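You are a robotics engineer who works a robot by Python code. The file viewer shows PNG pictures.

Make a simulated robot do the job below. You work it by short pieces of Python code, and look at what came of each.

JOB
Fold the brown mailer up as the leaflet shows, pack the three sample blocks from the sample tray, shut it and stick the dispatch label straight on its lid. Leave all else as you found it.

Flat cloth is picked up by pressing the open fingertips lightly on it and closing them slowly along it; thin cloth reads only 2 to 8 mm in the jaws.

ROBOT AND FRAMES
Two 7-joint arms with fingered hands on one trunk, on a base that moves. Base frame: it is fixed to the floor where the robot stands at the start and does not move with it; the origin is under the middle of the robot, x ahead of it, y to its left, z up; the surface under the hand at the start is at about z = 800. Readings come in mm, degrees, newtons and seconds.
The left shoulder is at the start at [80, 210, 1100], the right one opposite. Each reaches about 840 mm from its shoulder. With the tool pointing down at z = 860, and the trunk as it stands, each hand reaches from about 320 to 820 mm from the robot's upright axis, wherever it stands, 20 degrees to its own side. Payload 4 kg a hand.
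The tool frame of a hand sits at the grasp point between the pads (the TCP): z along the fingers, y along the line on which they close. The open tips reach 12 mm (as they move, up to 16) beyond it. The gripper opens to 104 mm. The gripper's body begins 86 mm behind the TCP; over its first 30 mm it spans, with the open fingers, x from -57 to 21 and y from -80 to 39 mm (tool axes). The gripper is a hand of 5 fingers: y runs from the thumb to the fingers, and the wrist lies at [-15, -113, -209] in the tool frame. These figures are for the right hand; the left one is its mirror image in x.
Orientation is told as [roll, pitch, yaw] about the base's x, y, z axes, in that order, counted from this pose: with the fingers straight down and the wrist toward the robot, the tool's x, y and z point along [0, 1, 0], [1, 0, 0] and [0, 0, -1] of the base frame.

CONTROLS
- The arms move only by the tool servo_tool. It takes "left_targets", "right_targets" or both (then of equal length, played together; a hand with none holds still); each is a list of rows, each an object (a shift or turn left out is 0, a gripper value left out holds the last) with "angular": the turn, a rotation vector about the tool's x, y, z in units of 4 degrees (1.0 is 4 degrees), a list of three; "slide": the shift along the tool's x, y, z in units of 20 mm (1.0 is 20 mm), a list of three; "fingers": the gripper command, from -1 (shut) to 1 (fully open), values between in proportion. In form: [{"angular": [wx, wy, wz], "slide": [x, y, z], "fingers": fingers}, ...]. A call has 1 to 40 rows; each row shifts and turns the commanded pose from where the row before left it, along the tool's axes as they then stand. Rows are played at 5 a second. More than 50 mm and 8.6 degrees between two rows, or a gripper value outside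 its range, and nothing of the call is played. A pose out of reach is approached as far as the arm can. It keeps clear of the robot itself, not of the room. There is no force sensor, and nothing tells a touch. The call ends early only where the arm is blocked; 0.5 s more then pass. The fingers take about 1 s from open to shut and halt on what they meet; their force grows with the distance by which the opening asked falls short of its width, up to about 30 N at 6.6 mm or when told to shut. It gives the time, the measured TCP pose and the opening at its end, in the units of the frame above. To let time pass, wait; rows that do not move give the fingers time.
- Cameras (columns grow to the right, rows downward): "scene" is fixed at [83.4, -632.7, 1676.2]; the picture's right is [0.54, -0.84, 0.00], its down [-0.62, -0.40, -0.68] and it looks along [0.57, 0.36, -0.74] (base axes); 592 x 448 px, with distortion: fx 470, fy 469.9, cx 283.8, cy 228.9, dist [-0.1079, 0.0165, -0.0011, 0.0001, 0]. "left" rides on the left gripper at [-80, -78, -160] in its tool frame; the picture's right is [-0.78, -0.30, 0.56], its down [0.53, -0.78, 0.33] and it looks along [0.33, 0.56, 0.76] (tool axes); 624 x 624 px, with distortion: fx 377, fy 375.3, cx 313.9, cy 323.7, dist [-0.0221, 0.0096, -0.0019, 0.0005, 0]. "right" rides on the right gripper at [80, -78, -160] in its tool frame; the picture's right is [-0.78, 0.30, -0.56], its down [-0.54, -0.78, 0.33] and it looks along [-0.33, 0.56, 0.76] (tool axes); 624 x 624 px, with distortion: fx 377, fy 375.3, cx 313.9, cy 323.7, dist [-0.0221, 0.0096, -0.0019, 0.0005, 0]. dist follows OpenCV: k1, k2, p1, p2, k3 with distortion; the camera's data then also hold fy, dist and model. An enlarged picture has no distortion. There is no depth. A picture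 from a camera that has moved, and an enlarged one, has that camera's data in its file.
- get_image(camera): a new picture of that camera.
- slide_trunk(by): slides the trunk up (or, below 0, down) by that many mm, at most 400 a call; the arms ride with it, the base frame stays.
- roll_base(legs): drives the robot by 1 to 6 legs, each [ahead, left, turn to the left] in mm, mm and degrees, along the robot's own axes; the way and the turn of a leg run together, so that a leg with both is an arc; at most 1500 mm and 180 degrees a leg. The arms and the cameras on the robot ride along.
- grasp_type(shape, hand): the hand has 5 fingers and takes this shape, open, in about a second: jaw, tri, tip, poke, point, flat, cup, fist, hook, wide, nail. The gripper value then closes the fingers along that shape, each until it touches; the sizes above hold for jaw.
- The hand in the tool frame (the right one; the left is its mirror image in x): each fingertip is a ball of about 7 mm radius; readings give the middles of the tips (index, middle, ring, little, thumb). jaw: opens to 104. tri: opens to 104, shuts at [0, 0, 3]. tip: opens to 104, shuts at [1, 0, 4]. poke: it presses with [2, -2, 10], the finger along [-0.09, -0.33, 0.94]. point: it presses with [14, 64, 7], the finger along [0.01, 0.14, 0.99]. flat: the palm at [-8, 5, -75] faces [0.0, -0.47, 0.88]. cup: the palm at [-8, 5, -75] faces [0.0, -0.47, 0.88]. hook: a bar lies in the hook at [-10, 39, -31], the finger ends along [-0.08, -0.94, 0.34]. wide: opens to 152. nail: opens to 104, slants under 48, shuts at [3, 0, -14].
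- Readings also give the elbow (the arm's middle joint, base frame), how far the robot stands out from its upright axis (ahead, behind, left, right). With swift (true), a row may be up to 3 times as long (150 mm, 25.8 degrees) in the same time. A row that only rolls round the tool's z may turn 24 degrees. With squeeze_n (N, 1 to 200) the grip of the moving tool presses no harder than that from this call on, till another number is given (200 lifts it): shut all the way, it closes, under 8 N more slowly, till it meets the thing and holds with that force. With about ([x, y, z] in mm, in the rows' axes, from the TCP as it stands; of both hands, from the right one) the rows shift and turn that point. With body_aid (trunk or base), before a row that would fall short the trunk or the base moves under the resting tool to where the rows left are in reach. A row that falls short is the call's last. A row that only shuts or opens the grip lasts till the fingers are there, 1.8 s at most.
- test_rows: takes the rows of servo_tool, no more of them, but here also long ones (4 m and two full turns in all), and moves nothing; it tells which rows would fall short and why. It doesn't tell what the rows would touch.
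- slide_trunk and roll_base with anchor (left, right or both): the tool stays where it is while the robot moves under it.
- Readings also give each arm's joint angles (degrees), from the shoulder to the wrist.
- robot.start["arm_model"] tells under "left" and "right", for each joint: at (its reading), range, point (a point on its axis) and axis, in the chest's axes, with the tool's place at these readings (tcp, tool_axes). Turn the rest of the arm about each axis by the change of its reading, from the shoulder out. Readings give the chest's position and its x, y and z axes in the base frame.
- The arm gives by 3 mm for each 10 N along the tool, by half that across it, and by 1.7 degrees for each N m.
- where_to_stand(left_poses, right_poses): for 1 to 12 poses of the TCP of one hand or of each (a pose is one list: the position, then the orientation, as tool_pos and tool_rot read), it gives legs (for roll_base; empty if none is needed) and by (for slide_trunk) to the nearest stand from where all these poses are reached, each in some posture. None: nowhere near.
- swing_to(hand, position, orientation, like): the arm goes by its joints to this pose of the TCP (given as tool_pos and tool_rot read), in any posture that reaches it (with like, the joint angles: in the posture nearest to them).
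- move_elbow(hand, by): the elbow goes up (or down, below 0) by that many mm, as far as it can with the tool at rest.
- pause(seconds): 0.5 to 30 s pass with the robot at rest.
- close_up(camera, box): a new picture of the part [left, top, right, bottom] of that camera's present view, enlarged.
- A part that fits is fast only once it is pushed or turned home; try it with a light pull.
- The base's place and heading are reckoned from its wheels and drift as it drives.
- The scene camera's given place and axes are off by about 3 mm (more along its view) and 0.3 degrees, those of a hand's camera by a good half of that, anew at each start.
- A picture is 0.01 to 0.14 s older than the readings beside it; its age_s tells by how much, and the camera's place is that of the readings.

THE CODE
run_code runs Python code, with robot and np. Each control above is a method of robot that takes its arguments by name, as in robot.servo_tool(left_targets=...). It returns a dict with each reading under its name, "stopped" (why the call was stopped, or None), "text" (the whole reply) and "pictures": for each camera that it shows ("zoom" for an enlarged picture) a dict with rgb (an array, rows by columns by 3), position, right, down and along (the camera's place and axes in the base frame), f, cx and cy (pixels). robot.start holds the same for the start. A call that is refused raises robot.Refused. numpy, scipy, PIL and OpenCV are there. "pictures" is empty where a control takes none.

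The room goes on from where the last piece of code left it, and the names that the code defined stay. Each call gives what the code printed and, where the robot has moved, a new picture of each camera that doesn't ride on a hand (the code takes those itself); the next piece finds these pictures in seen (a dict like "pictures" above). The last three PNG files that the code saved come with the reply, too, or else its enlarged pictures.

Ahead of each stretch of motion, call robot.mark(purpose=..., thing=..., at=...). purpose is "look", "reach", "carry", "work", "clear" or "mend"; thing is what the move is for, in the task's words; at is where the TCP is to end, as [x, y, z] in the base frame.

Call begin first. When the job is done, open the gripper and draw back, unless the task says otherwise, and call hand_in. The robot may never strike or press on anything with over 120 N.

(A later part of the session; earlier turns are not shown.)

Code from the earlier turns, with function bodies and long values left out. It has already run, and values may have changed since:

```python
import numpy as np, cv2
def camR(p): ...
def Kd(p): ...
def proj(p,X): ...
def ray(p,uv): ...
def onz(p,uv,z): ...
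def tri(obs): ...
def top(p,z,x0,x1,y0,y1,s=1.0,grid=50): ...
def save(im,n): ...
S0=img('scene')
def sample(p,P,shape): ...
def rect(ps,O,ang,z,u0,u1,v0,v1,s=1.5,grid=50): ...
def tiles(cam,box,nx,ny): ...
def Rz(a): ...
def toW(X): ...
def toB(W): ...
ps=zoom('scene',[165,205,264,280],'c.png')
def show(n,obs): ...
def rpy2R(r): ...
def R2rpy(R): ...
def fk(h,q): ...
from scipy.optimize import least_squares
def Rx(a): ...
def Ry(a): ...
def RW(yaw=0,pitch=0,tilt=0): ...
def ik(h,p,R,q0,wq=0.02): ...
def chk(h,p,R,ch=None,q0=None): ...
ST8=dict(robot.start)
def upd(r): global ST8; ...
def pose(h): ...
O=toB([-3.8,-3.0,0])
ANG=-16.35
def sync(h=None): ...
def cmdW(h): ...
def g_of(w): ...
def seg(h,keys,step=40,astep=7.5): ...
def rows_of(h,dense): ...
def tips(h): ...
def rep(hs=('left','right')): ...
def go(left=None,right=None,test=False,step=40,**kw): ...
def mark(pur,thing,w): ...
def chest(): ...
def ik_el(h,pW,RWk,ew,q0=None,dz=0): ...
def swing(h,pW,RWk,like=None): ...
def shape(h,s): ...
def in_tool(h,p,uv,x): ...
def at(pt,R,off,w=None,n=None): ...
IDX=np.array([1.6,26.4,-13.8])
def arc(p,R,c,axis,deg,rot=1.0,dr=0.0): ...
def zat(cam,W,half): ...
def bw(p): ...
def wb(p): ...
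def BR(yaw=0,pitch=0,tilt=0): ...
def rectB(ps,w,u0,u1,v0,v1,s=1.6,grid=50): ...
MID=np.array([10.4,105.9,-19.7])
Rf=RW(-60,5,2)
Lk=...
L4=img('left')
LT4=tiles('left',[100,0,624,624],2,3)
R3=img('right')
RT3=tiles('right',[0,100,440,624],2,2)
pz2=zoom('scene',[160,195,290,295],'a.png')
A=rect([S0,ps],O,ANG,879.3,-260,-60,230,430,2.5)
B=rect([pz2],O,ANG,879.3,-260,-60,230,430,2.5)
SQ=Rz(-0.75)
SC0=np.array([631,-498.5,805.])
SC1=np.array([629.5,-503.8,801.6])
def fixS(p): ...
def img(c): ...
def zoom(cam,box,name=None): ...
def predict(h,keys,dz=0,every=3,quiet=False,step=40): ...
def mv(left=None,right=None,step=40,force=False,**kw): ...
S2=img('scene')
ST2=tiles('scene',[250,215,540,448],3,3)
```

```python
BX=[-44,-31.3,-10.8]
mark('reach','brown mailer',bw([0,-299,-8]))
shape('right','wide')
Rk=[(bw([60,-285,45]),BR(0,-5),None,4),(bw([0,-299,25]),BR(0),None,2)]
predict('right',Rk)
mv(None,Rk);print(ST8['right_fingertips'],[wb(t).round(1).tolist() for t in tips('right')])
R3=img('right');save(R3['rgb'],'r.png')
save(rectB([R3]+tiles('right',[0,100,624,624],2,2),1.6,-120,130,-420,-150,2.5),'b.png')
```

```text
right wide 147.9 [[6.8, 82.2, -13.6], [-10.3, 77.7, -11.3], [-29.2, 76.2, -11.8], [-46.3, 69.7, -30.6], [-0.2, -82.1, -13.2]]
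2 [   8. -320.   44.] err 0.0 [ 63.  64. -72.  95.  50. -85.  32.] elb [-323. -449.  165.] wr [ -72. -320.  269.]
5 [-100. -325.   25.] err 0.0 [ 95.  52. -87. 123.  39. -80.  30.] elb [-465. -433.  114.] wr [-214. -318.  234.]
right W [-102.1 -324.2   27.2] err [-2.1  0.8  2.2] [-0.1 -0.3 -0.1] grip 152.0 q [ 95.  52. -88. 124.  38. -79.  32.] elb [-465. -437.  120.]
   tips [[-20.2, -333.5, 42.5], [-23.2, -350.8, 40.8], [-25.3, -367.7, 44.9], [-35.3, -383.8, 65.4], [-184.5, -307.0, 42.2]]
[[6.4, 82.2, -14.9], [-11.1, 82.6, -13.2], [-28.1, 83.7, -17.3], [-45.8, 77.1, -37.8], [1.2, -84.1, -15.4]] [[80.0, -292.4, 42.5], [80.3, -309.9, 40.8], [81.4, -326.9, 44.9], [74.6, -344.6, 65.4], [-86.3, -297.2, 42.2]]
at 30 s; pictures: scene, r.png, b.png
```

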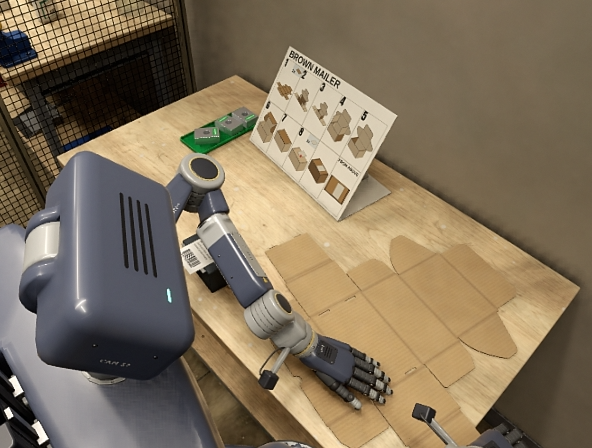

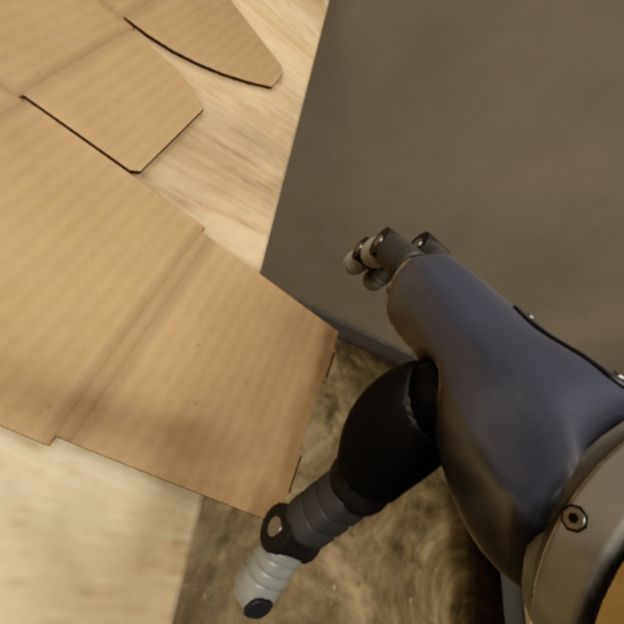

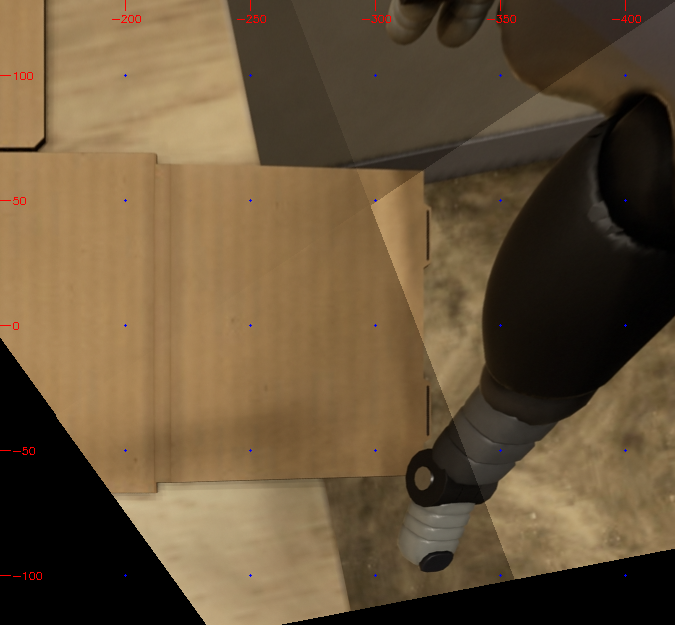

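```python
Rk=[(bw([2.5,-302.5,-10]),BR(0),140*104/152,3),(None,None,122*104/152,2),(None,None,100*104/152,2)]
mv(None,Rk,squeeze_n=10);print(ST8['right_fingertips'],[wb(t).round(1).tolist() for t in tips('right')])
R3=img('right');save(R3['rgb'],'r.png')
```

```text
right W [-100.3 -327.9   -7. ] err [-2.1  1.1  3. ] [ 0.1 -0.2 -0. ] grip 122.7 q [ 99.  49. -95. 121.  33. -74.  29.] elb [-482. -423.  106.]
   tips [[-32.9, -334.7, -3.5], [-37.9, -351.1, -5.9], [-43.2, -366.2, -4.9], [-48.8, -382.0, 15.9], [-165.1, -315.0, -5.0]]
[[6.0, 67.5, -3.3], [-11.1, 65.6, -0.9], [-26.9, 63.3, -1.9], [-43.5, 60.8, -22.8], [0.4, -66.1, -2.2]] [[67.8, -295.9, -3.5], [65.9, -313.0, -5.9], [63.6, -328.8, -4.9], [61.0, -345.4, 15.9], [-65.8, -301.4, -5.0]]
at 33 s; pictures: scene, r.png
```

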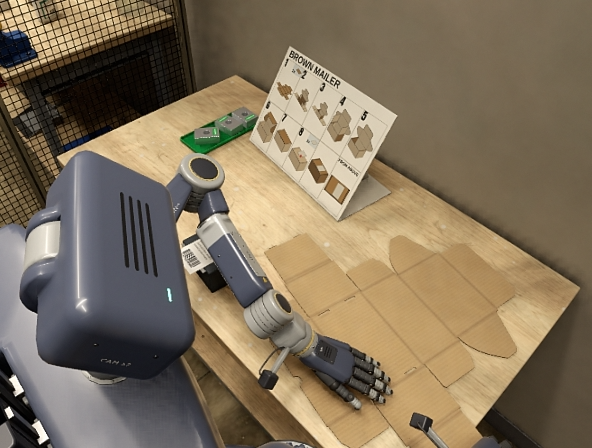

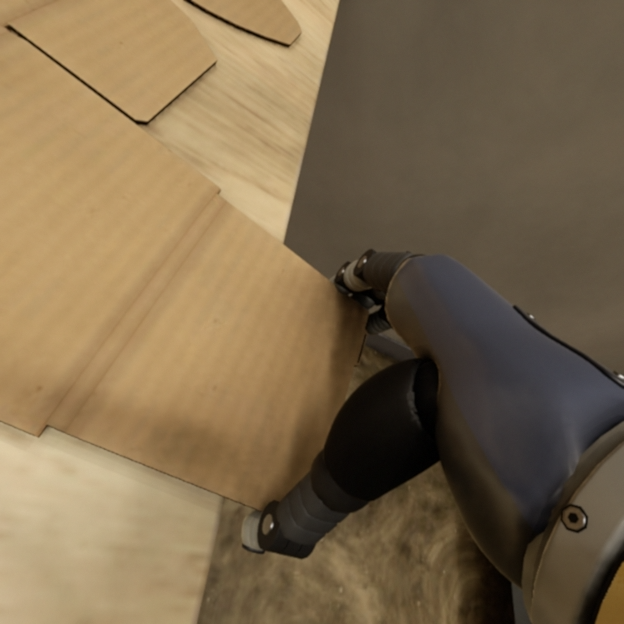

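```python
pl_,Rl_=cmdW('left');pr_,Rr_=cmdW('right')
d=np.array([-61,-104,0.])
Lk=[(pl_+[0,0,22],None,None,2),(pl_+[-18,5,22],None,None,8),(pl_+[-18,5,0.5],None,None,2)]
Rk=[(pr_,None,None,2),(pr_+d*0.06,None,None,1),(pr_+d*0.94,None,None,5),(pr_+d,None,None,1)]
mark('carry','brown mailer',pr_+d)
mv(Lk,Rk);print(ST8['right_fingertips'])
BX=[-105,-135.3,-10.8]
L4=img('left');LT4=tiles('left',[100,0,624,624],2,3)
S2=img('scene');ST2=tiles('scene',[280,250,592,448],3,2)
save(rectB([S2]+ST2,1.6,-200,400,-360,360),'a.png')
save(rectB([L4]+LT4,1.6,-200,200,-360,200),'b.png')
```

```text
left W [-176.4  -44.7  -23.8] err [0.9 0.3 2.4] [-0.4 -0.3  0.1] grip 95.9 q [  25.   78. -116.  119.   27.  -47.   60.] elb [-166.  358.  246.]
   tips [[-140.7, -132.1, 10.0], [-114.9, -130.2, 8.4], [-101.9, -110.0, 10.6], [-95.2, -78.4, 17.7], [-186.6, -111.2, 26.2]]
right W [-160.9 -431.3   -9.8] err [-1.7  1.6  0.2] [-0.  -0.1 -0.2] grip 120.5 q [ 106.   99. -121.  116.   57.  -25.   41.] elb [-526. -482.  357.]
   tips [[-94.7, -438.7, -6.7], [-99.2, -455.4, -9.0], [-103.9, -469.8, -7.8], [-109.6, -485.6, 13.1], [-226.6, -418.3, -7.8]]
[[5.4, 66.4, -3.0], [-11.8, 65.2, -0.7], [-26.9, 63.3, -1.9], [-43.5, 60.8, -22.8], [0.2, -67.0, -2.1]]
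at 37 s; pictures: scene, a.png, b.png
```

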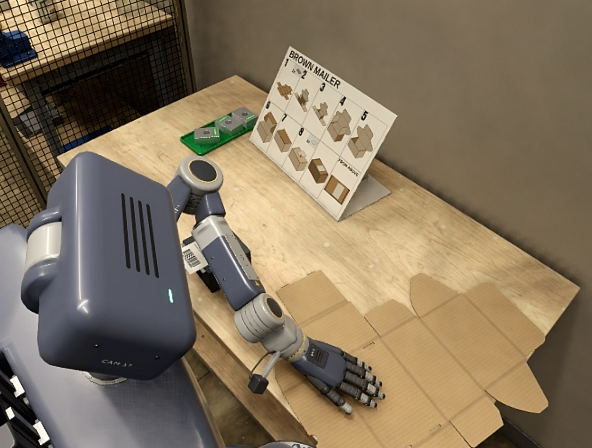

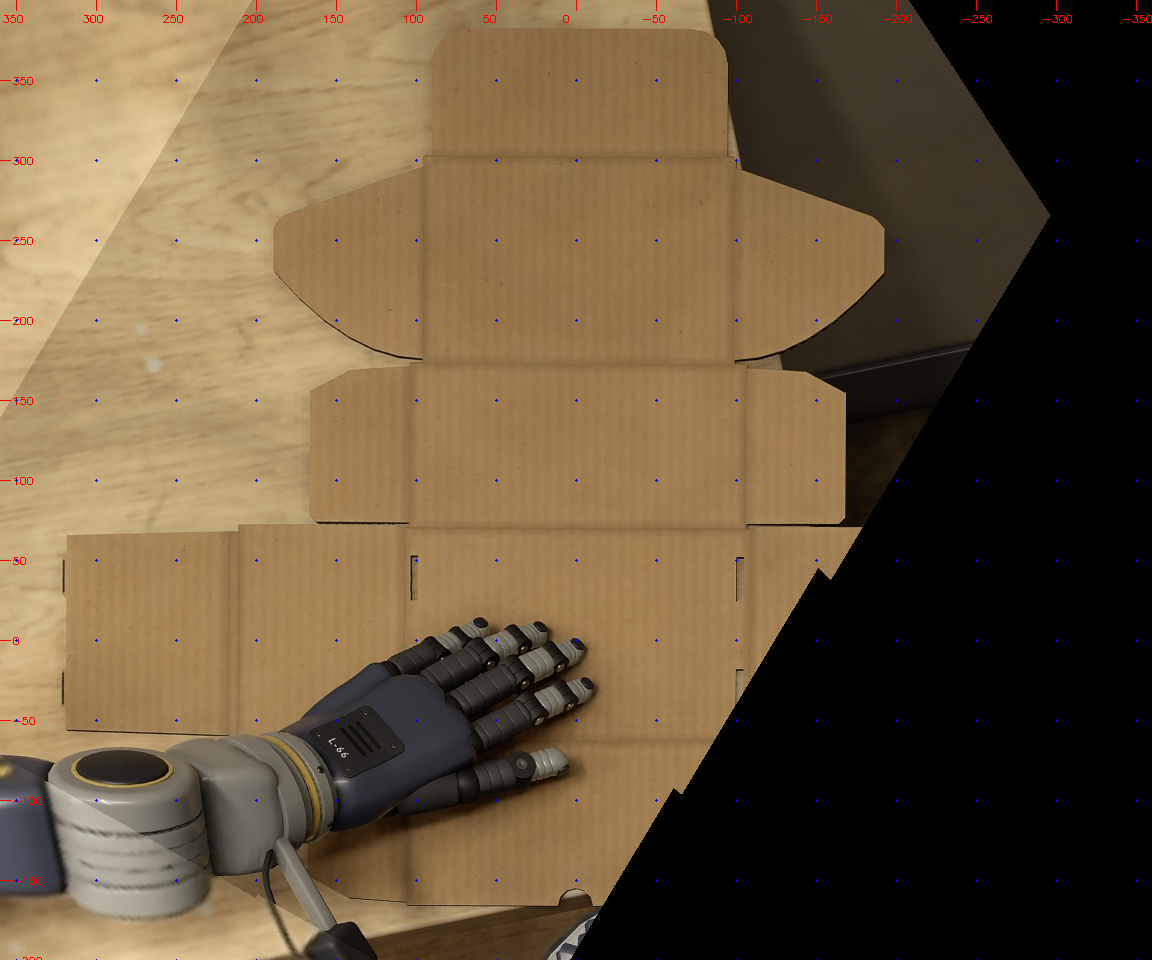

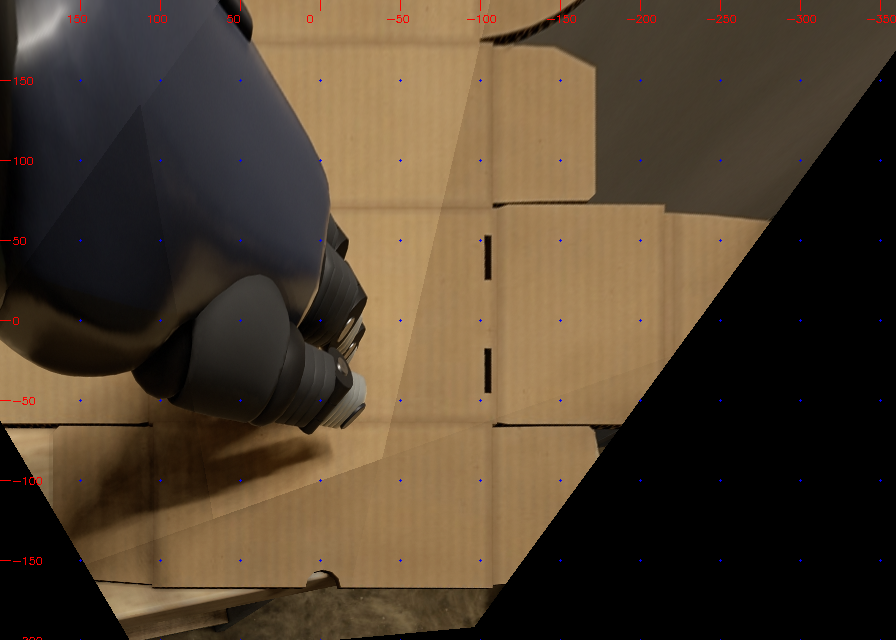

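```python
c=bw([3.5,-0.3,0]);BX=[c[0],c[1],-11.0]
pr_,Rr_=cmdW('right')
mark('clear','brown mailer',pr_+[0,0,60])
mv(None,[(None,None,104,2),(pr_+[5,0,45],None,104,2),(pr_+[80,20,70],None,104,2)],squeeze_n=200)
mark('reach','brown mailer',bw([262,-137,-10]))
shape('right','nail')
IDX=np.array([0.5,29.2,-14.8])
Rk=[at(bw([290,-138,45]),BR(0,-20),IDX,44,7),at(bw([298,-138,15]),BR(0,-24),IDX,44,1)]
predict('right',Rk)
mv(None,Rk);print(ST8['right_fingertips'],[wb(t).round(1).tolist() for t in tips('right')])
R3=img('right');save(R3['rgb'],'r.png')
save(rectB([R3]+tiles('right',[0,100,624,624],2,2),1.6,130,400,-260,0,2.5),'b.png')
```

```text
Traceback (most recent call last):
  File "code38", line 5, in <module>
    mv(None,[(None,None,104,2),(pr_+[5,0,45],None,104,2),(pr_+[80,20,70],None,104,2)],squeeze_n=200)
    ~~^^^^^^^^^^^^^^^^^^^^^^^^^^^^^^^^^^^^^^^^^^^^^^^^^^^^^^^^^^^^^^^^^^^^^^^^^^^^^^^^^^^^^^^^^^^^^^
  File "code34", line 31, in mv
    if 'every row is in reach' not in t['text']: raise RuntimeError('not played: '+t['text'])
                                                 ^^^^^^^^^^^^^^^^^^^^^^^^^^^^^^^^^^^^^^^^^^^^
RuntimeError: not played: right hand would fall short: row 3, 4 (row 3: the arm would meet the robot's body; short by 9.0 mm and 0.0 degrees; another posture of the arm reaches the last pose; with body_aid the robot looks for a place from which the rows are in reach)
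right fingertips at the last pose, as now bent (base frame): [[499.0, -901.0, 864.0], [489.0, -915.0, 862.0], [480.0, -929.0, 863.0], [471.0, -943.0, 883.0], [377.0, -845.0, 863.0]]
at 37 s; pictures: scene
```

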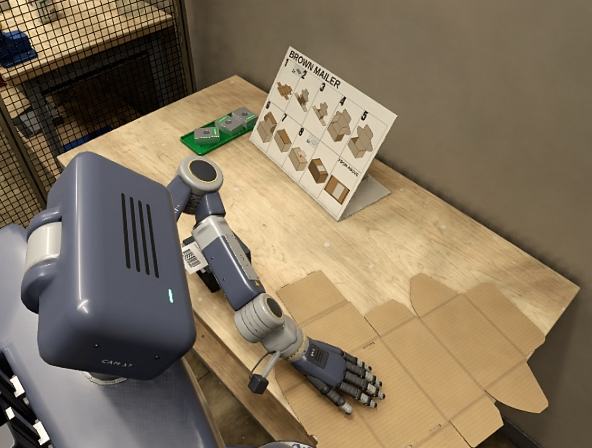

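```python
for K in ([(None,None,104,2),(pr_+[8,-12,18],None,104,1),(pr_+[80,-10,50],None,104,2)],
          [(None,None,104,2),(pr_+[0,-35,8],None,104,1),(pr_+[80,-30,40],None,104,2)]):
    go(None,K,test=True)
```

```text
5 rows: right hand would fall short: row 3 (row 3: the arm would meet the robot's body; short by 10.0 mm and 0.0 degrees; another posture of the arm reaches the last pose; with body_aid the robot looks for a place from which the rows are in reach)
right fingertips at the last pose, as now bent (base frame): [[490.0, -930.0, 844.0], [481.0, -944.0, 842.0], [472.0, -957.0, 843.0], [462.0, -972.0, 863.0], [368.0, -874.0, 843.0]]
5 rows: right hand would fall short: row 3 (row 3: the arm would meet the robot's body; short by 19.0 mm and 0.0 degrees; another posture of the arm reaches the last pose; with body_aid the robot looks for a place from which the rows are in reach)
right fingertips at the last pose, as now bent (base frame): [[485.0, -949.0, 834.0], [475.0, -963.0, 832.0], [466.0, -977.0, 833.0], [457.0, -991.0, 853.0], [363.0, -893.0, 833.0]]
at 37 s; pictures: scene
```

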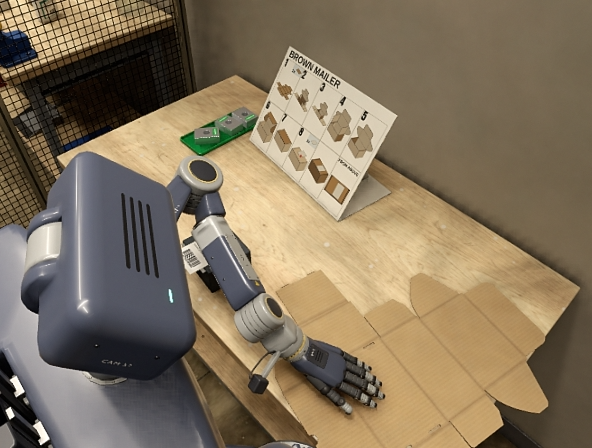

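```python
for K in ([(None,None,104,2),(pr_+[10,15,20],None,104,1),(pr_+[80,30,55],None,104,2)],
          [(None,None,104,2),(pr_+[12,25,25],BR(8),104,1),(pr_+[80,50,55],BR(10),104,2)],
          [(None,None,104,2),(pr_+[14,0,12],None,104,1),(pr_+[50,0,35],None,104,1),(pr_+[100,20,60],None,104,2)]):
    go(None,K,test=True)
print(ST8['text'])
```

```text
5 rows: every row is in reach
right fingertips at the last pose, as now bent (base frame): [[502.0, -891.0, 849.0], [492.0, -906.0, 847.0], [483.0, -919.0, 848.0], [474.0, -933.0, 868.0], [380.0, -836.0, 848.0]]
5 rows: right hand would fall short: row 3 (row 3: the arm would meet the robot's body; short by 22.0 mm and 5.0 degrees; another posture of the arm reaches the last pose; with body_aid the robot looks for a place from which the rows are in reach)
right fingertips at the last pose, as now bent (base frame): [[511.0, -861.0, 849.0], [504.0, -877.0, 847.0], [497.0, -892.0, 848.0], [490.0, -907.0, 868.0], [381.0, -827.0, 848.0]]
6 rows: every row is in reach
right fingertips at the last pose, as now bent (base frame): [[518.0, -907.0, 854.0], [509.0, -921.0, 852.0], [500.0, -934.0, 853.0], [490.0, -949.0, 873.0], [396.0, -851.0, 853.0]]
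time: 37.1
left_tool_pos: [447.7, -497.1, 776.2]
left_tool_rot: [2.1, -5.5, -76.3]
left_grip_width: 95.9
left_shape: flat
left_fingertips: [[-12.0, 96.3, -25.1], [11.2, 107.4, -21.6], [32.7, 96.7, -24.1], [54.6, 73.4, -32.6], [-40.5, 57.0, -46.3]]
left_joint angles: [24.8, 78.0, -116.0, 119.3, 27.0, -47.4, 60.3]
left_elbow: [570.7, -113.6, 1045.7]
right_tool_pos: [353.7, -872.4, 790.2]
right_tool_rot: [0.0, -0.1, -27.4]
right_grip_width: 120.5
right_shape: wide
right_fingertips: [[5.4, 66.4, -3.0], [-11.8, 65.2, -0.7], [-26.9, 63.3, -1.9], [-43.5, 60.8, -22.8], [0.2, -67.0, -2.1]]
right_joint angles: [106.4, 99.1, -121.3, 115.7, 56.6, -25.1, 41.4]
right_elbow: [-11.1, -818.6, 1157.3]
left joints allow a turn about the tool's z of: [40.0, -70.0]
right joints allow a turn about the tool's z of: [140.0, 0.0]
trunk travel left (down, up): [-475.0, 365.0]
robot x, y, heading: [147.2, -357.3, -16.3]
stands out: [425.0, 270.0, 418.0, 546.0]
chest position: [146.7, -354.8, 1100.8]
chest axes: [[0.9593, -0.2824, -0.0014], [0.2824, 0.9593, 0.0012], [0.001, -0.0016, 1.0]]
at 37 s; pictures: scene
```

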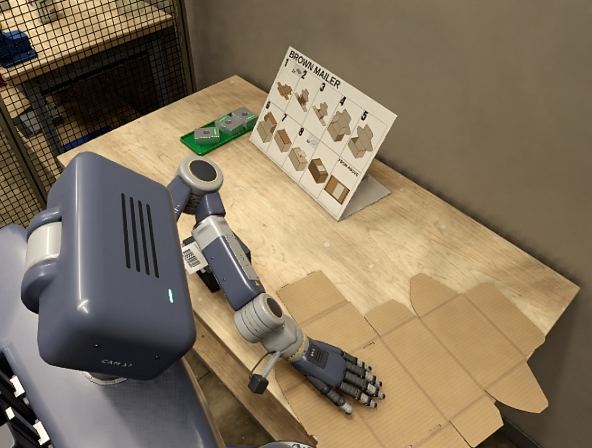

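```python
mark('clear','brown mailer',pr_+[80,30,55])
mv(None,[(None,None,104,3),(pr_+[10,15,20],None,104,1),(pr_+[80,30,55],None,104,2)],squeeze_n=200)
mark('reach','brown mailer',bw([262,-137,-10]))
shape('right','nail')
IDX=np.array([0.5,29.2,-14.8])
Rk=[at(bw([290,-138,45]),BR(0,-20),IDX,44,7),at(bw([298,-138,15]),BR(0,-24),IDX,44,1)]
predict('right',Rk)
mv(None,Rk);print(ST8['right_fingertips'],[wb(t).round(1).tolist() for t in tips('right')])
R3=img('right');save(R3['rgb'],'r.png')
save(rectB([R3]+tiles('right',[0,100,624,624],2,2),1.6,130,400,-260,0,2.5),'b.png')
```

```text
right W [ -80.9 -400.7   47.2] err [-1.7  2.2  2.2] [-0.  -0.1 -0.1] grip 151.8 q [  92.  103. -110.  112.   67.  -36.   47.] elb [-454. -490.  376.]
   tips [[0.7, -410.5, 62.2], [-1.8, -426.9, 59.4], [-4.4, -442.7, 64.6], [-13.9, -461.0, 86.4], [-163.6, -384.9, 62.0]]
right nail 94.9 [[0.9, 57.6, 1.8], [-9.7, -2.1, -43.9], [-25.0, -6.6, -51.2], [-36.5, -7.7, -56.6], [-0.2, -61.0, 0.9]]
2 [   8. -368.   43.] err 0.0 [  68.  101. -108.   91.   83.  -48.   40.] elb [-335. -480.  365.] wr [ -74. -367.  267.]
5 [  96. -333.   42.] err 0.0 [  46.   96. -106.   62.   94.  -61.   28.] elb [-234. -428.  337.] wr [  47. -339.  275.]
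7 [ 132. -323.   13.] err 0.0 [  32.   89. -105.   36.   98.  -68.   16.] elb [-182. -374.  302.] wr [ 111. -334.  251.]
right W [ 131.4 -319.5   13.6] err [-1.   3.3  0.2] [ 0.3  0.  -0.2] grip 43.5 q [  33.   90. -103.   39.   96.  -69.   18.] elb [-190. -381.  299.]
   tips [[163.1, -324.5, 14.4], [145.3, -330.8, 57.9], [141.7, -347.7, 66.7], [141.6, -358.9, 73.9], [110.3, -315.1, 38.5]]
[[1.2, 28.9, -13.8], [-8.2, -3.7, -46.9], [-25.4, -7.5, -54.9], [-36.4, -8.6, -62.4], [0.3, -29.9, -13.9]] [[295.7, -134.3, 14.4], [279.5, -143.9, 57.9], [279.2, -161.1, 66.7], [281.2, -172.1, 73.9], [242.1, -135.2, 38.5]]
at 43 s; pictures: scene, r.png, b.png
```

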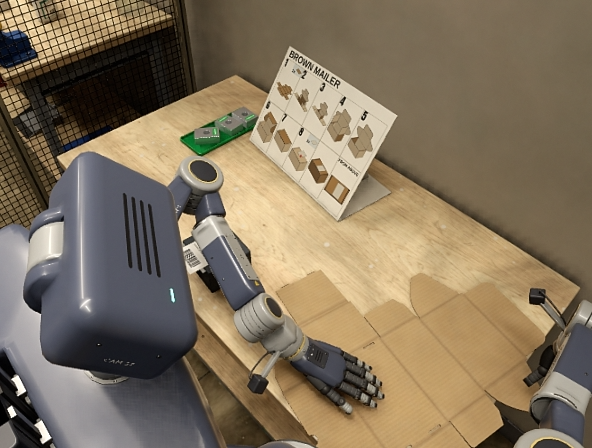

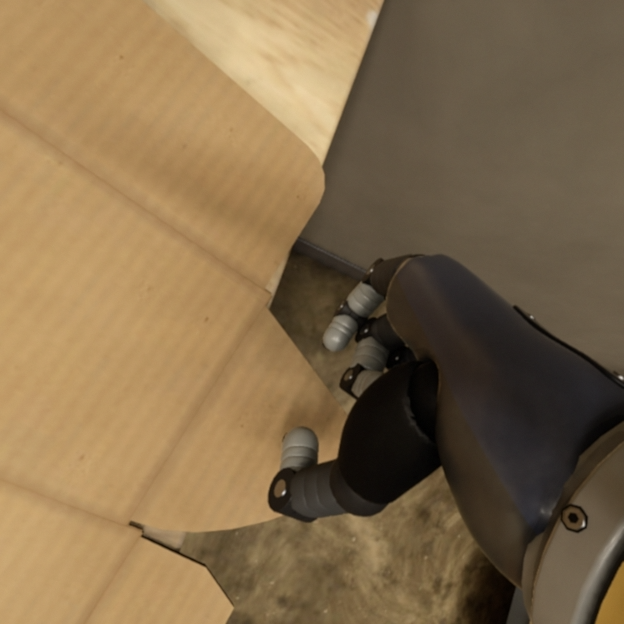

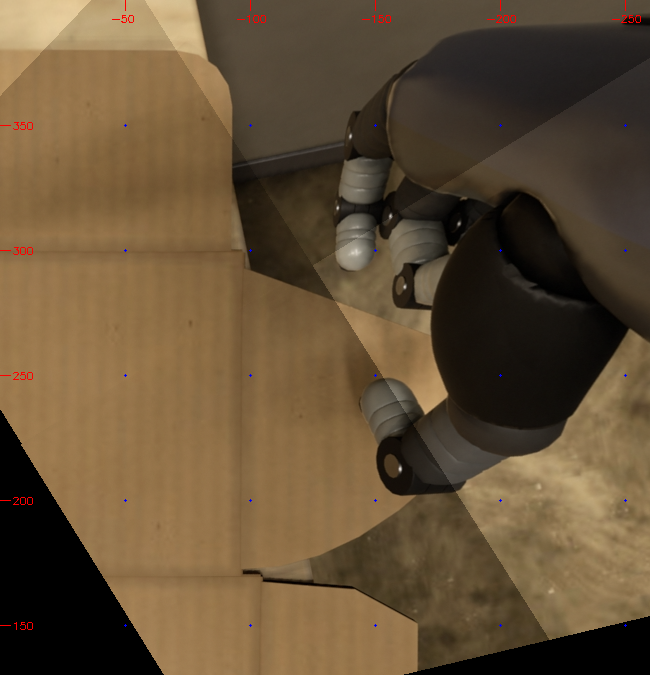

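```python
def bwall(th,r=198,off=8.5,v=-138):
    t=np.radians(th);return bw([66.5+r*np.cos(t)+off*np.sin(t),v,1+r*np.sin(t)-off*np.cos(t)])
Rk=[at(bw([297,-138,-9]),BR(0,-24),IDX,None,1),at(bw([283,-138,-11]),BR(0,-24),IDX,None,1),at(bw([266,-138,-10]),BR(0,-24),IDX,None,1)]
for th,pt in ((4,-22),(10,-17),(18,-11),(28,-5),(40,0)):
    Rk.append(at(bwall(th,199),BR(0,pt),IDX,None,1))
mark('work','brown mailer',Rk[-1][0])
mv(None,Rk);rep(['left'])
save(img('right')['rgb'],'r.png');save(img('left')['rgb'],'l.png')
```

```text
right W [  61.4 -308.8  108.3] err [-2.2  0.7  0.7] [-0.2  0.1 -0. ] grip 46.0 q [ 61. 100. -96.  93.  71. -58.  52.] elb [-299. -469.  355.]
   tips [[91.6, -313.7, 121.4], [56.3, -316.2, 155.7], [49.3, -332.1, 163.3], [46.9, -342.7, 169.4], [32.1, -302.7, 122.3]]
left W [-177.   -44.5  -23.3] err [0.3 0.5 2.9] [-1.  -0.6 -0. ] grip 95.9 q [  25.   78. -116.  120.   26.  -47.   60.] elb [-167.  360.  247.]
   tips [[-141.6, -131.5, 11.6], [-117.0, -129.6, 7.3], [-102.7, -109.5, 12.2], [-96.2, -79.2, 20.2], [-187.6, -110.4, 27.5]]
at 46 s; pictures: scene, r.png, l.png
```

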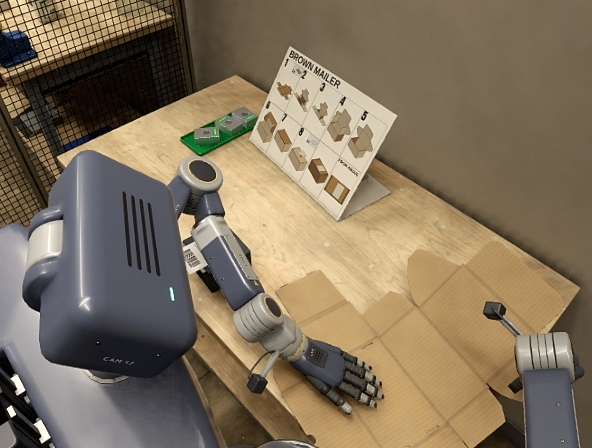

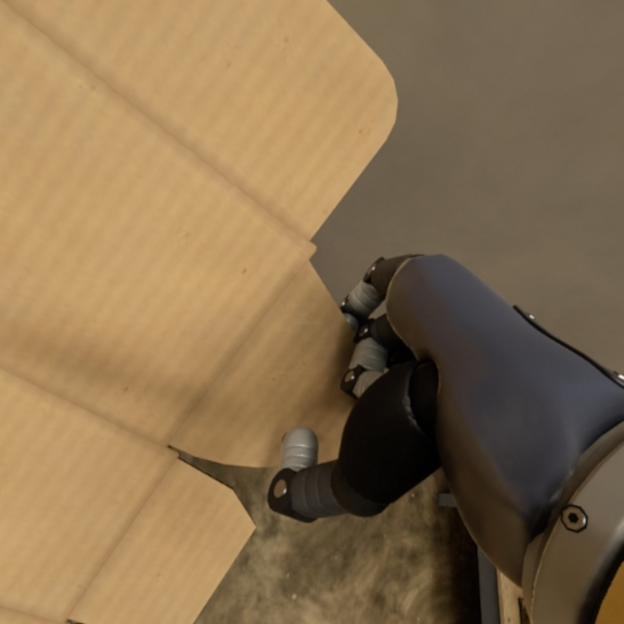

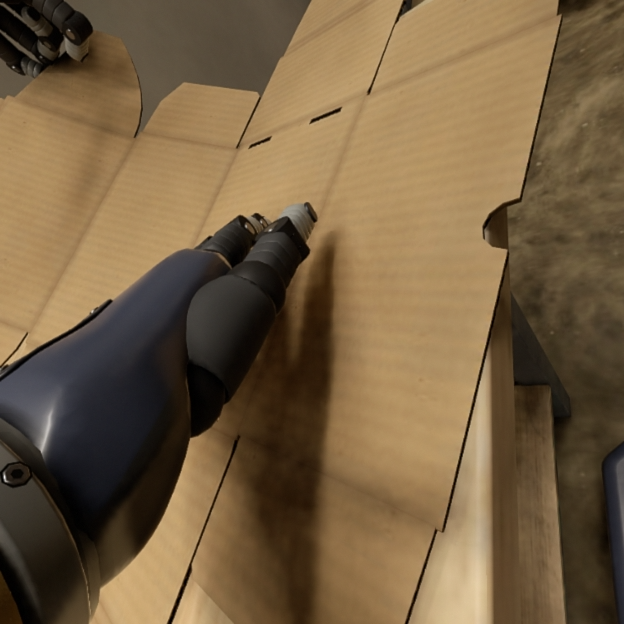

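```python
def T(R=np.eye(3),t=(0,0,0)):
    M=np.eye(4);M[:3,:3]=R;M[:3,3]=t;return M
# every panel: local x runs away from its hinge, y along the hinge, z is the inner face
def hinge(pos,heading,a): return T(Rz(heading),pos)@T(Ry(-a))
ANGS=dict(F=0,B=0,LID=0,TK=0,WL=0,WR=0,FL=0,FR=0,BL=0,BR=0,SL=0,SL1=0,SL2=0,SR=0,SR1=0,SR2=0)
WING=[(0,3),(18,5),(35,11),(52,21),(70,35),(83,47),(93,57),(93,84),(90,90),(85,93),(0,121.5)]
FLAP=[(0,2.5),(59,2.5),(62.5,6.5),(62.5,84),(39,97.5),(0,100)]
def model(A,bx=None):
    bx=BX if bx is None else bx
    B0=T(Rz(bx[2]),(bx[0],bx[1],1.2));P={}
    P['base']=(B0,[(-67,-107),(66.5,-107),(66.5,107),(-67,107)])
    F=B0@hinge((-67,0,0),180,A['F']);P['F']=(F,[(0,-104.5),(102,-104.5),(102,104.5),(0,104.5)])
    B=B0@hinge((66.5,0,0),0,A['B']);P['B']=(B,[(0,-104.5),(102.5,-104.5),(102.5,104.5),(0,104.5)])
    for n,M,s in (('BL',B,1),('BR',B,-1),('FL',F,-1),('FR',F,1)):
        P[n]=(M@hinge((0,104*s,0),90*s,A[n]),[(x,-s*y) for x,y in FLAP])
    L=B@hinge((102.5,0,0),0,A['LID']);P['LID']=(L,[(0,-97),(129.5,-97),(129.5,97),(0,97)])
    P['TK']=(L@hinge((129.5,0,0),0,A['TK']),[(0,-92.5),(60,-92.5),(73,-87),(80,-72),(80,72),(73,87),(60,92.5),(0,92.5)])
    for n,s in (('WL',1),('WR',-1)): P[n]=(L@hinge((0,97*s,0),90*s,A[n]),[(x,-s*y) for x,y in WING])
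    for n,s in (('SL',1),('SR',-1)):
        S=B0@hinge((0,107*s,0),90*s,A[n]);P[n]=(S,[(0,-68),(104.5,-68),(104.5,68),(0,68)])
        S1=S@hinge((104.5,0,0),0,A[n+'1']);P[n+'1']=(S1,[(0,-64),(6.5,-64),(6.5,64),(0,64)])
        P[n+'2']=(S1@hinge((6.5,0,0),0,A[n+'2']),[(0,-64),(101,-61),(101,61),(0,64)])
    return {k:(M,(np.c_[np.array(pl,float),np.zeros(len(pl)),np.ones(len(pl))]@M.T)[:,:3]) for k,(M,pl) in P.items()}
def overlay(p,A=None,bx=None,only=None,label=False,scale=1):
    im=np.ascontiguousarray(p['rgb'].copy())
    if scale!=1: im=cv2.resize(im,None,fx=scale,fy=scale,interpolation=cv2.INTER_CUBIC)
    for k,(M,pl) in model(ANGS if A is None else A,bx).items():
        if only and k not in only: continue
        pts=np.vstack([np.linspace(pl[i],pl[(i+1)%len(pl)],8) for i in range(len(pl))]);X=toB(pts)
        Xc=(X-np.array(p['position']))@camR(p).T
        ok=(Xc[:,2]>30)&(np.hypot(Xc[:,0],Xc[:,1])<1.4*Xc[:,2]);uv=(proj(p,X)+.5)*scale-.5
        for i in range(len(uv)-1):
            if ok[i] and ok[i+1]: cv2.line(im,tuple(np.int32(uv[i]*16)),tuple(np.int32(uv[i+1]*16)),(0,90,255),1,cv2.LINE_AA,4)
    return im
def fit(obs,free,A=None,setit=True):
    """obs: (picture, panel, corner index, uv)"""
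    global BX
    A=dict(ANGS if A is None else A);bx=list(BX);bi={'u':0,'v':1,'th':2}
    x0=[bx[bi[k]] if k in bi else A[k] for k in free]
    def un(x):
        a=dict(A);b=list(bx)
        for k,v in zip(free,x):
            if k in bi: b[bi[k]]=v
            else: a[k]=v
        return a,b
    def f(x):
        m=model(*un(x));r=[]
        for p,n,i,uv in obs:
            X=toB(m[n][1][i]);d=np.linalg.norm(X-np.array(p['position']))
            r+=list((proj(p,X)[0]-uv)*d/p['f'])
        return np.r_[r,(np.array(x)-x0)*0.01]
    s=least_squares(f,x0);a,b=un(s.x)
    print({k:round(v,1) for k,v in zip(free,s.x)},'res mm',np.hypot(*s.fun[:2*len(obs)].reshape(-1,2).T).round(1))
    if setit: ANGS.update(a);BX=b
R3=img('right');L4=img('left');S2=img('scene')
ANGS.update(B=40,LID=0)
fit([(L4,'BR',3,(185,83)),(L4,'BR',1,(256,91)),(L4,'WR',0,(136,137)),(L4,'WR',6,(125,39)),(L4,'F',1,(444,531)),(R3,'LID',1,(316,247)),(R3,'BR',3,(256,527)),(R3,'WR',0,(169,446))],['B','LID','WR','u','v','th'])
save(overlay(L4),'l.png');save(overlay(R3),'r.png');save(overlay(S2,scale=2),'a.png')
```

```text
{'B': np.float64(31.8), 'LID': np.float64(9.3), 'WR': np.float64(5.7), 'u': np.float64(-105.6), 'v': np.float64(-137.4), 'th': np.float64(-11.5)} res mm [ 2.3 10.2  1.8  3.6  2.7  2.6  3.6  2.9]
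at 46 s; pictures: l.png, r.png, a.png
```

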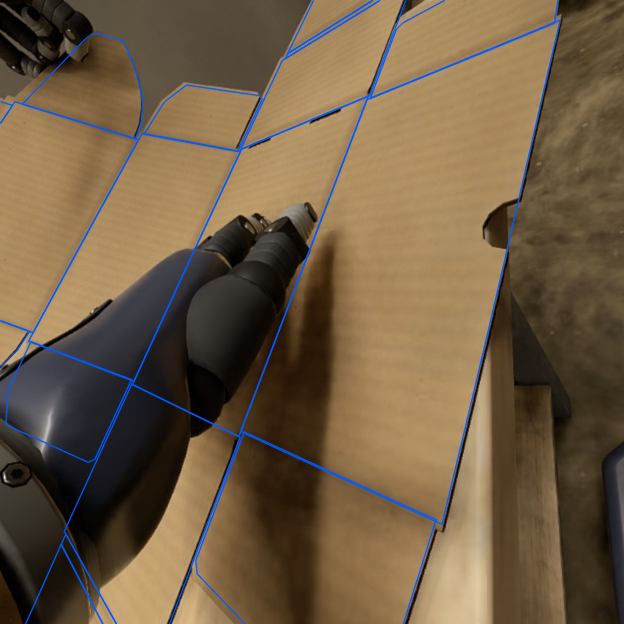

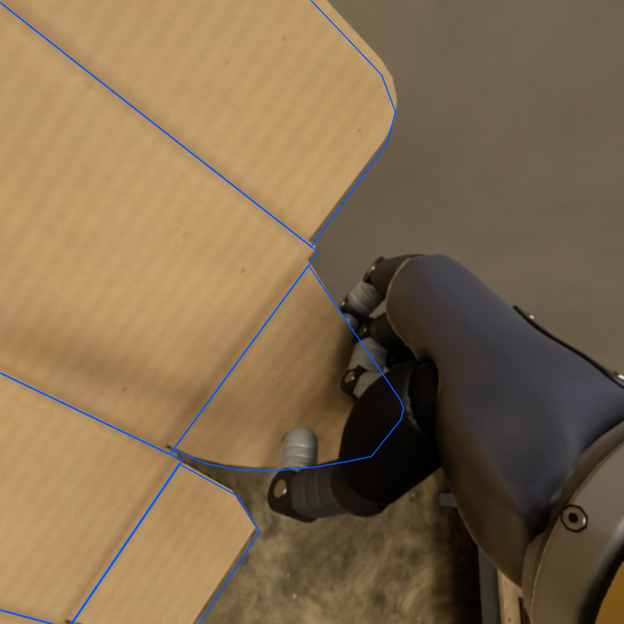

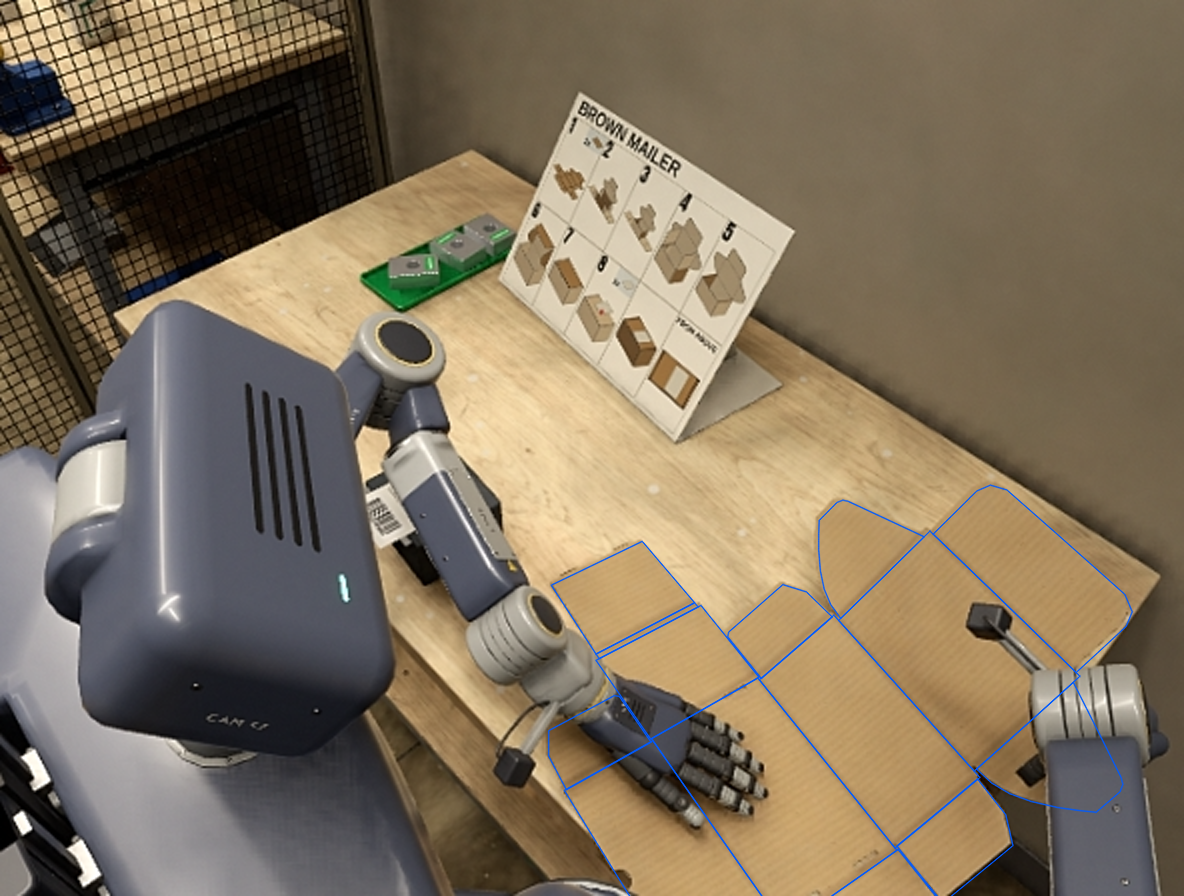

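```python
BX=[-103.5,-136.5,-11.2]
Rk=[]
for th,pt in ((51,2),(62,2),(73,0),(84,-2),(95,-5),(106,-8),(114,-10),(117,-10),(117,-10)):
    Rk.append(at(bwall(th,198),BR(0,pt),IDX,None,1))
predict('right',Rk)
mark('work','brown mailer',Rk[-1][0])
mv(None,Rk);rep(['left'])
Ra=img('right');La=img('left');Sa=img('scene')
ANGS.update(B=108,LID=10)
save(overlay(La),'l.png');save(overlay(Ra),'r.png');save(overlay(Sa,scale=2),'a.png')
```

```text
2 [ -29. -292.  173.] err 0.0 [ 75. 109. -84. 111.  80. -65.  55.] elb [-371. -481.  396.] wr [-143. -285.  382.]
5 [-141. -270.  183.] err 0.0 [ 88. 112. -71. 126.  95. -74.  56.] elb [-437. -482.  408.] wr [-226. -269.  406.]
8 [-177. -263.  172.] err 0.0 [ 93. 111. -69. 132.  97. -76.  57.] elb [-459. -482.  403.] wr [-254. -263.  397.]
right W [-179.4 -260.7  174.1] err [-2.7  2.5  2.3] [-0.2 -0.2  0.1] grip 43.0 q [ 88. 101. -63. 132.  94. -88.  59.] elb [-433. -499.  351.]
   tips [[-148.4, -265.6, 183.2], [-176.9, -269.7, 221.9], [-182.3, -285.8, 229.6], [-183.7, -296.6, 235.7], [-205.9, -255.1, 192.9]]
left W [-176.8  -44.6  -23.6] err [0.5 0.4 2.6] [-1.  -0.6 -0.3] grip 95.9 q [  25.   78. -116.  120.   27.  -47.   60.] elb [-167.  360.  248.]
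   tips [[-141.9, -131.9, 11.3], [-116.1, -128.7, 8.7], [-102.9, -110.1, 11.9], [-96.2, -79.8, 19.9], [-187.7, -110.5, 27.2]]
at 48 s; pictures: scene, l.png, r.png, a.png
```

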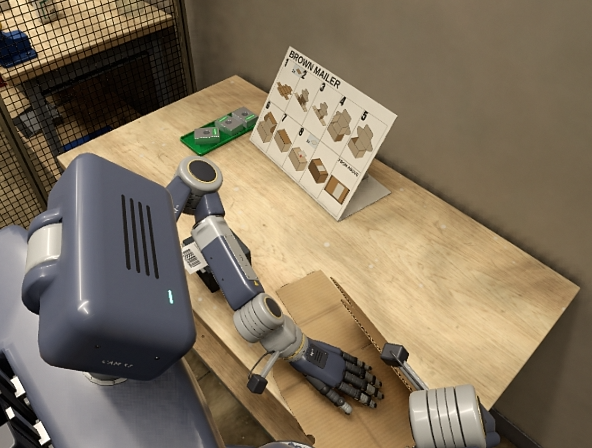

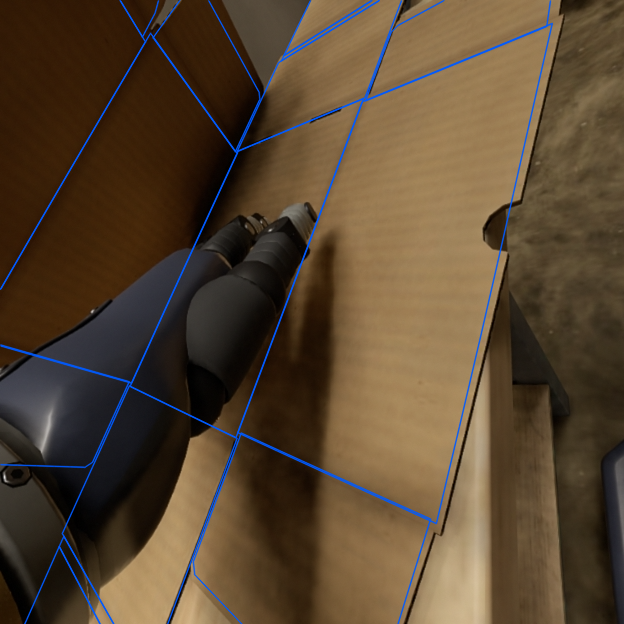

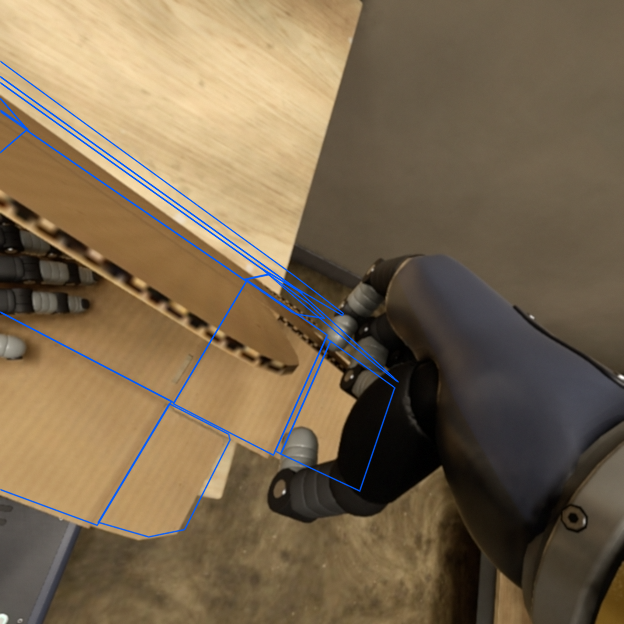

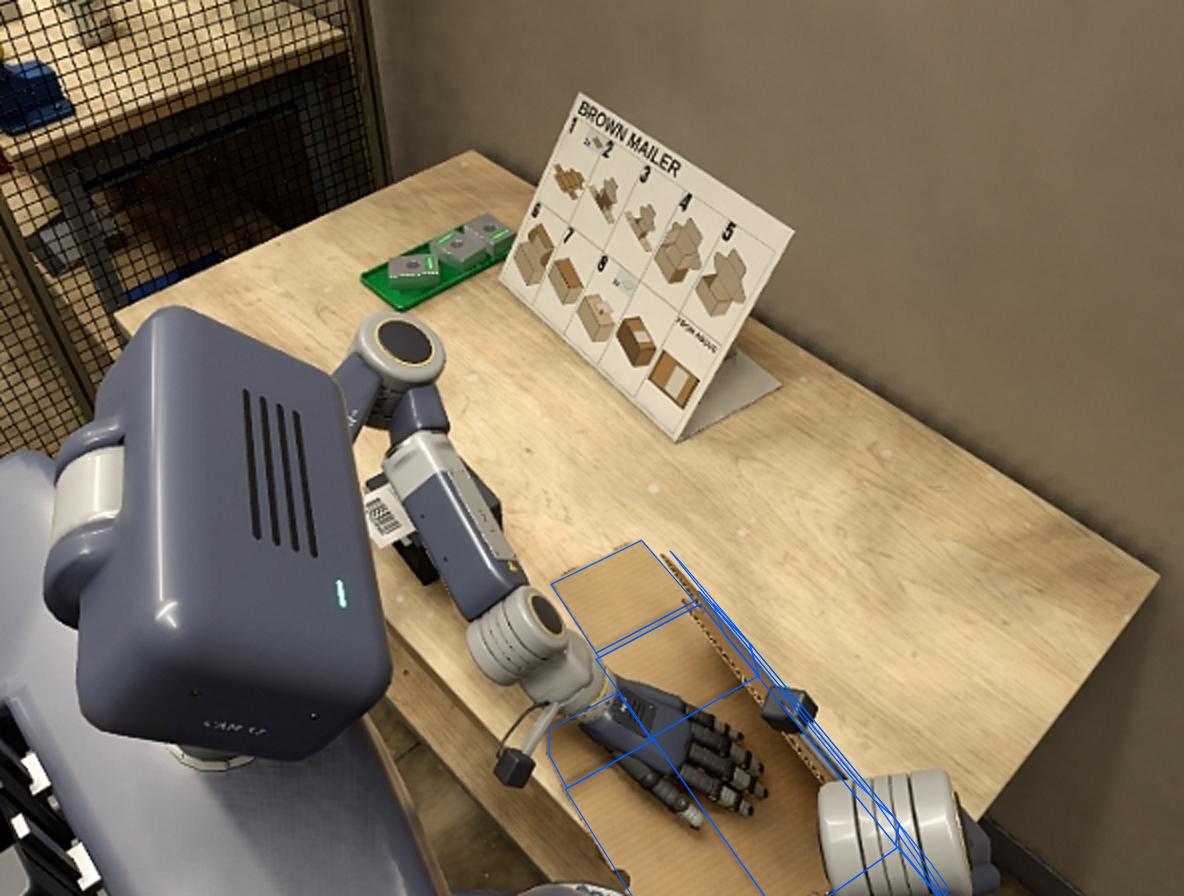

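```python
IDXO=np.array([0.1,58.1,3.0])
Rk=[at(bwall(108,200),BR(0,-8),IDX,46,1),at(bwall(97,198),BR(0,-5),(IDX+IDXO)/2,70,1),at(bwall(87,194),BR(0,-2),IDXO,100,1),at(bwall(78,194),BR(0,0),IDXO,104,1)]
mark('clear','brown mailer',Rk[-1][0])
mv(None,Rk);rep(['left'])
Ra=img('right');La=img('left');Sa=img('scene')
ANGS.update(B=88,LID=2,WR=0)
save(overlay(La),'l.png');save(overlay(Ra),'r.png');save(overlay(Sa,scale=2),'a.png')
```

```text
right W [ -76.  -281.4  193.2] err [-1.6  1.6  1.2] [0.  0.1 0. ] grip 101.8 q [ 79. 102. -70. 120.  80. -80.  56.] elb [-386. -495.  352.]
   tips [[-17.5, -292.3, 191.6], [-81.5, -289.0, 241.0], [-88.1, -304.9, 248.1], [-90.5, -315.6, 254.2], [-134.9, -269.3, 191.7]]
left W [-177.1  -44.4  -23.5] err [0.2 0.6 2.7] [-1.  -0.6 -0.2] grip 95.9 q [  25.   78. -116.  120.   27.  -47.   60.] elb [-165.  356.  246.]
   tips [[-142.1, -131.6, 11.4], [-116.8, -129.1, 7.2], [-103.1, -109.7, 12.0], [-96.4, -79.4, 20.0], [-187.9, -110.3, 27.3]]
at 49 s; pictures: scene, l.png, r.png, a.png
```

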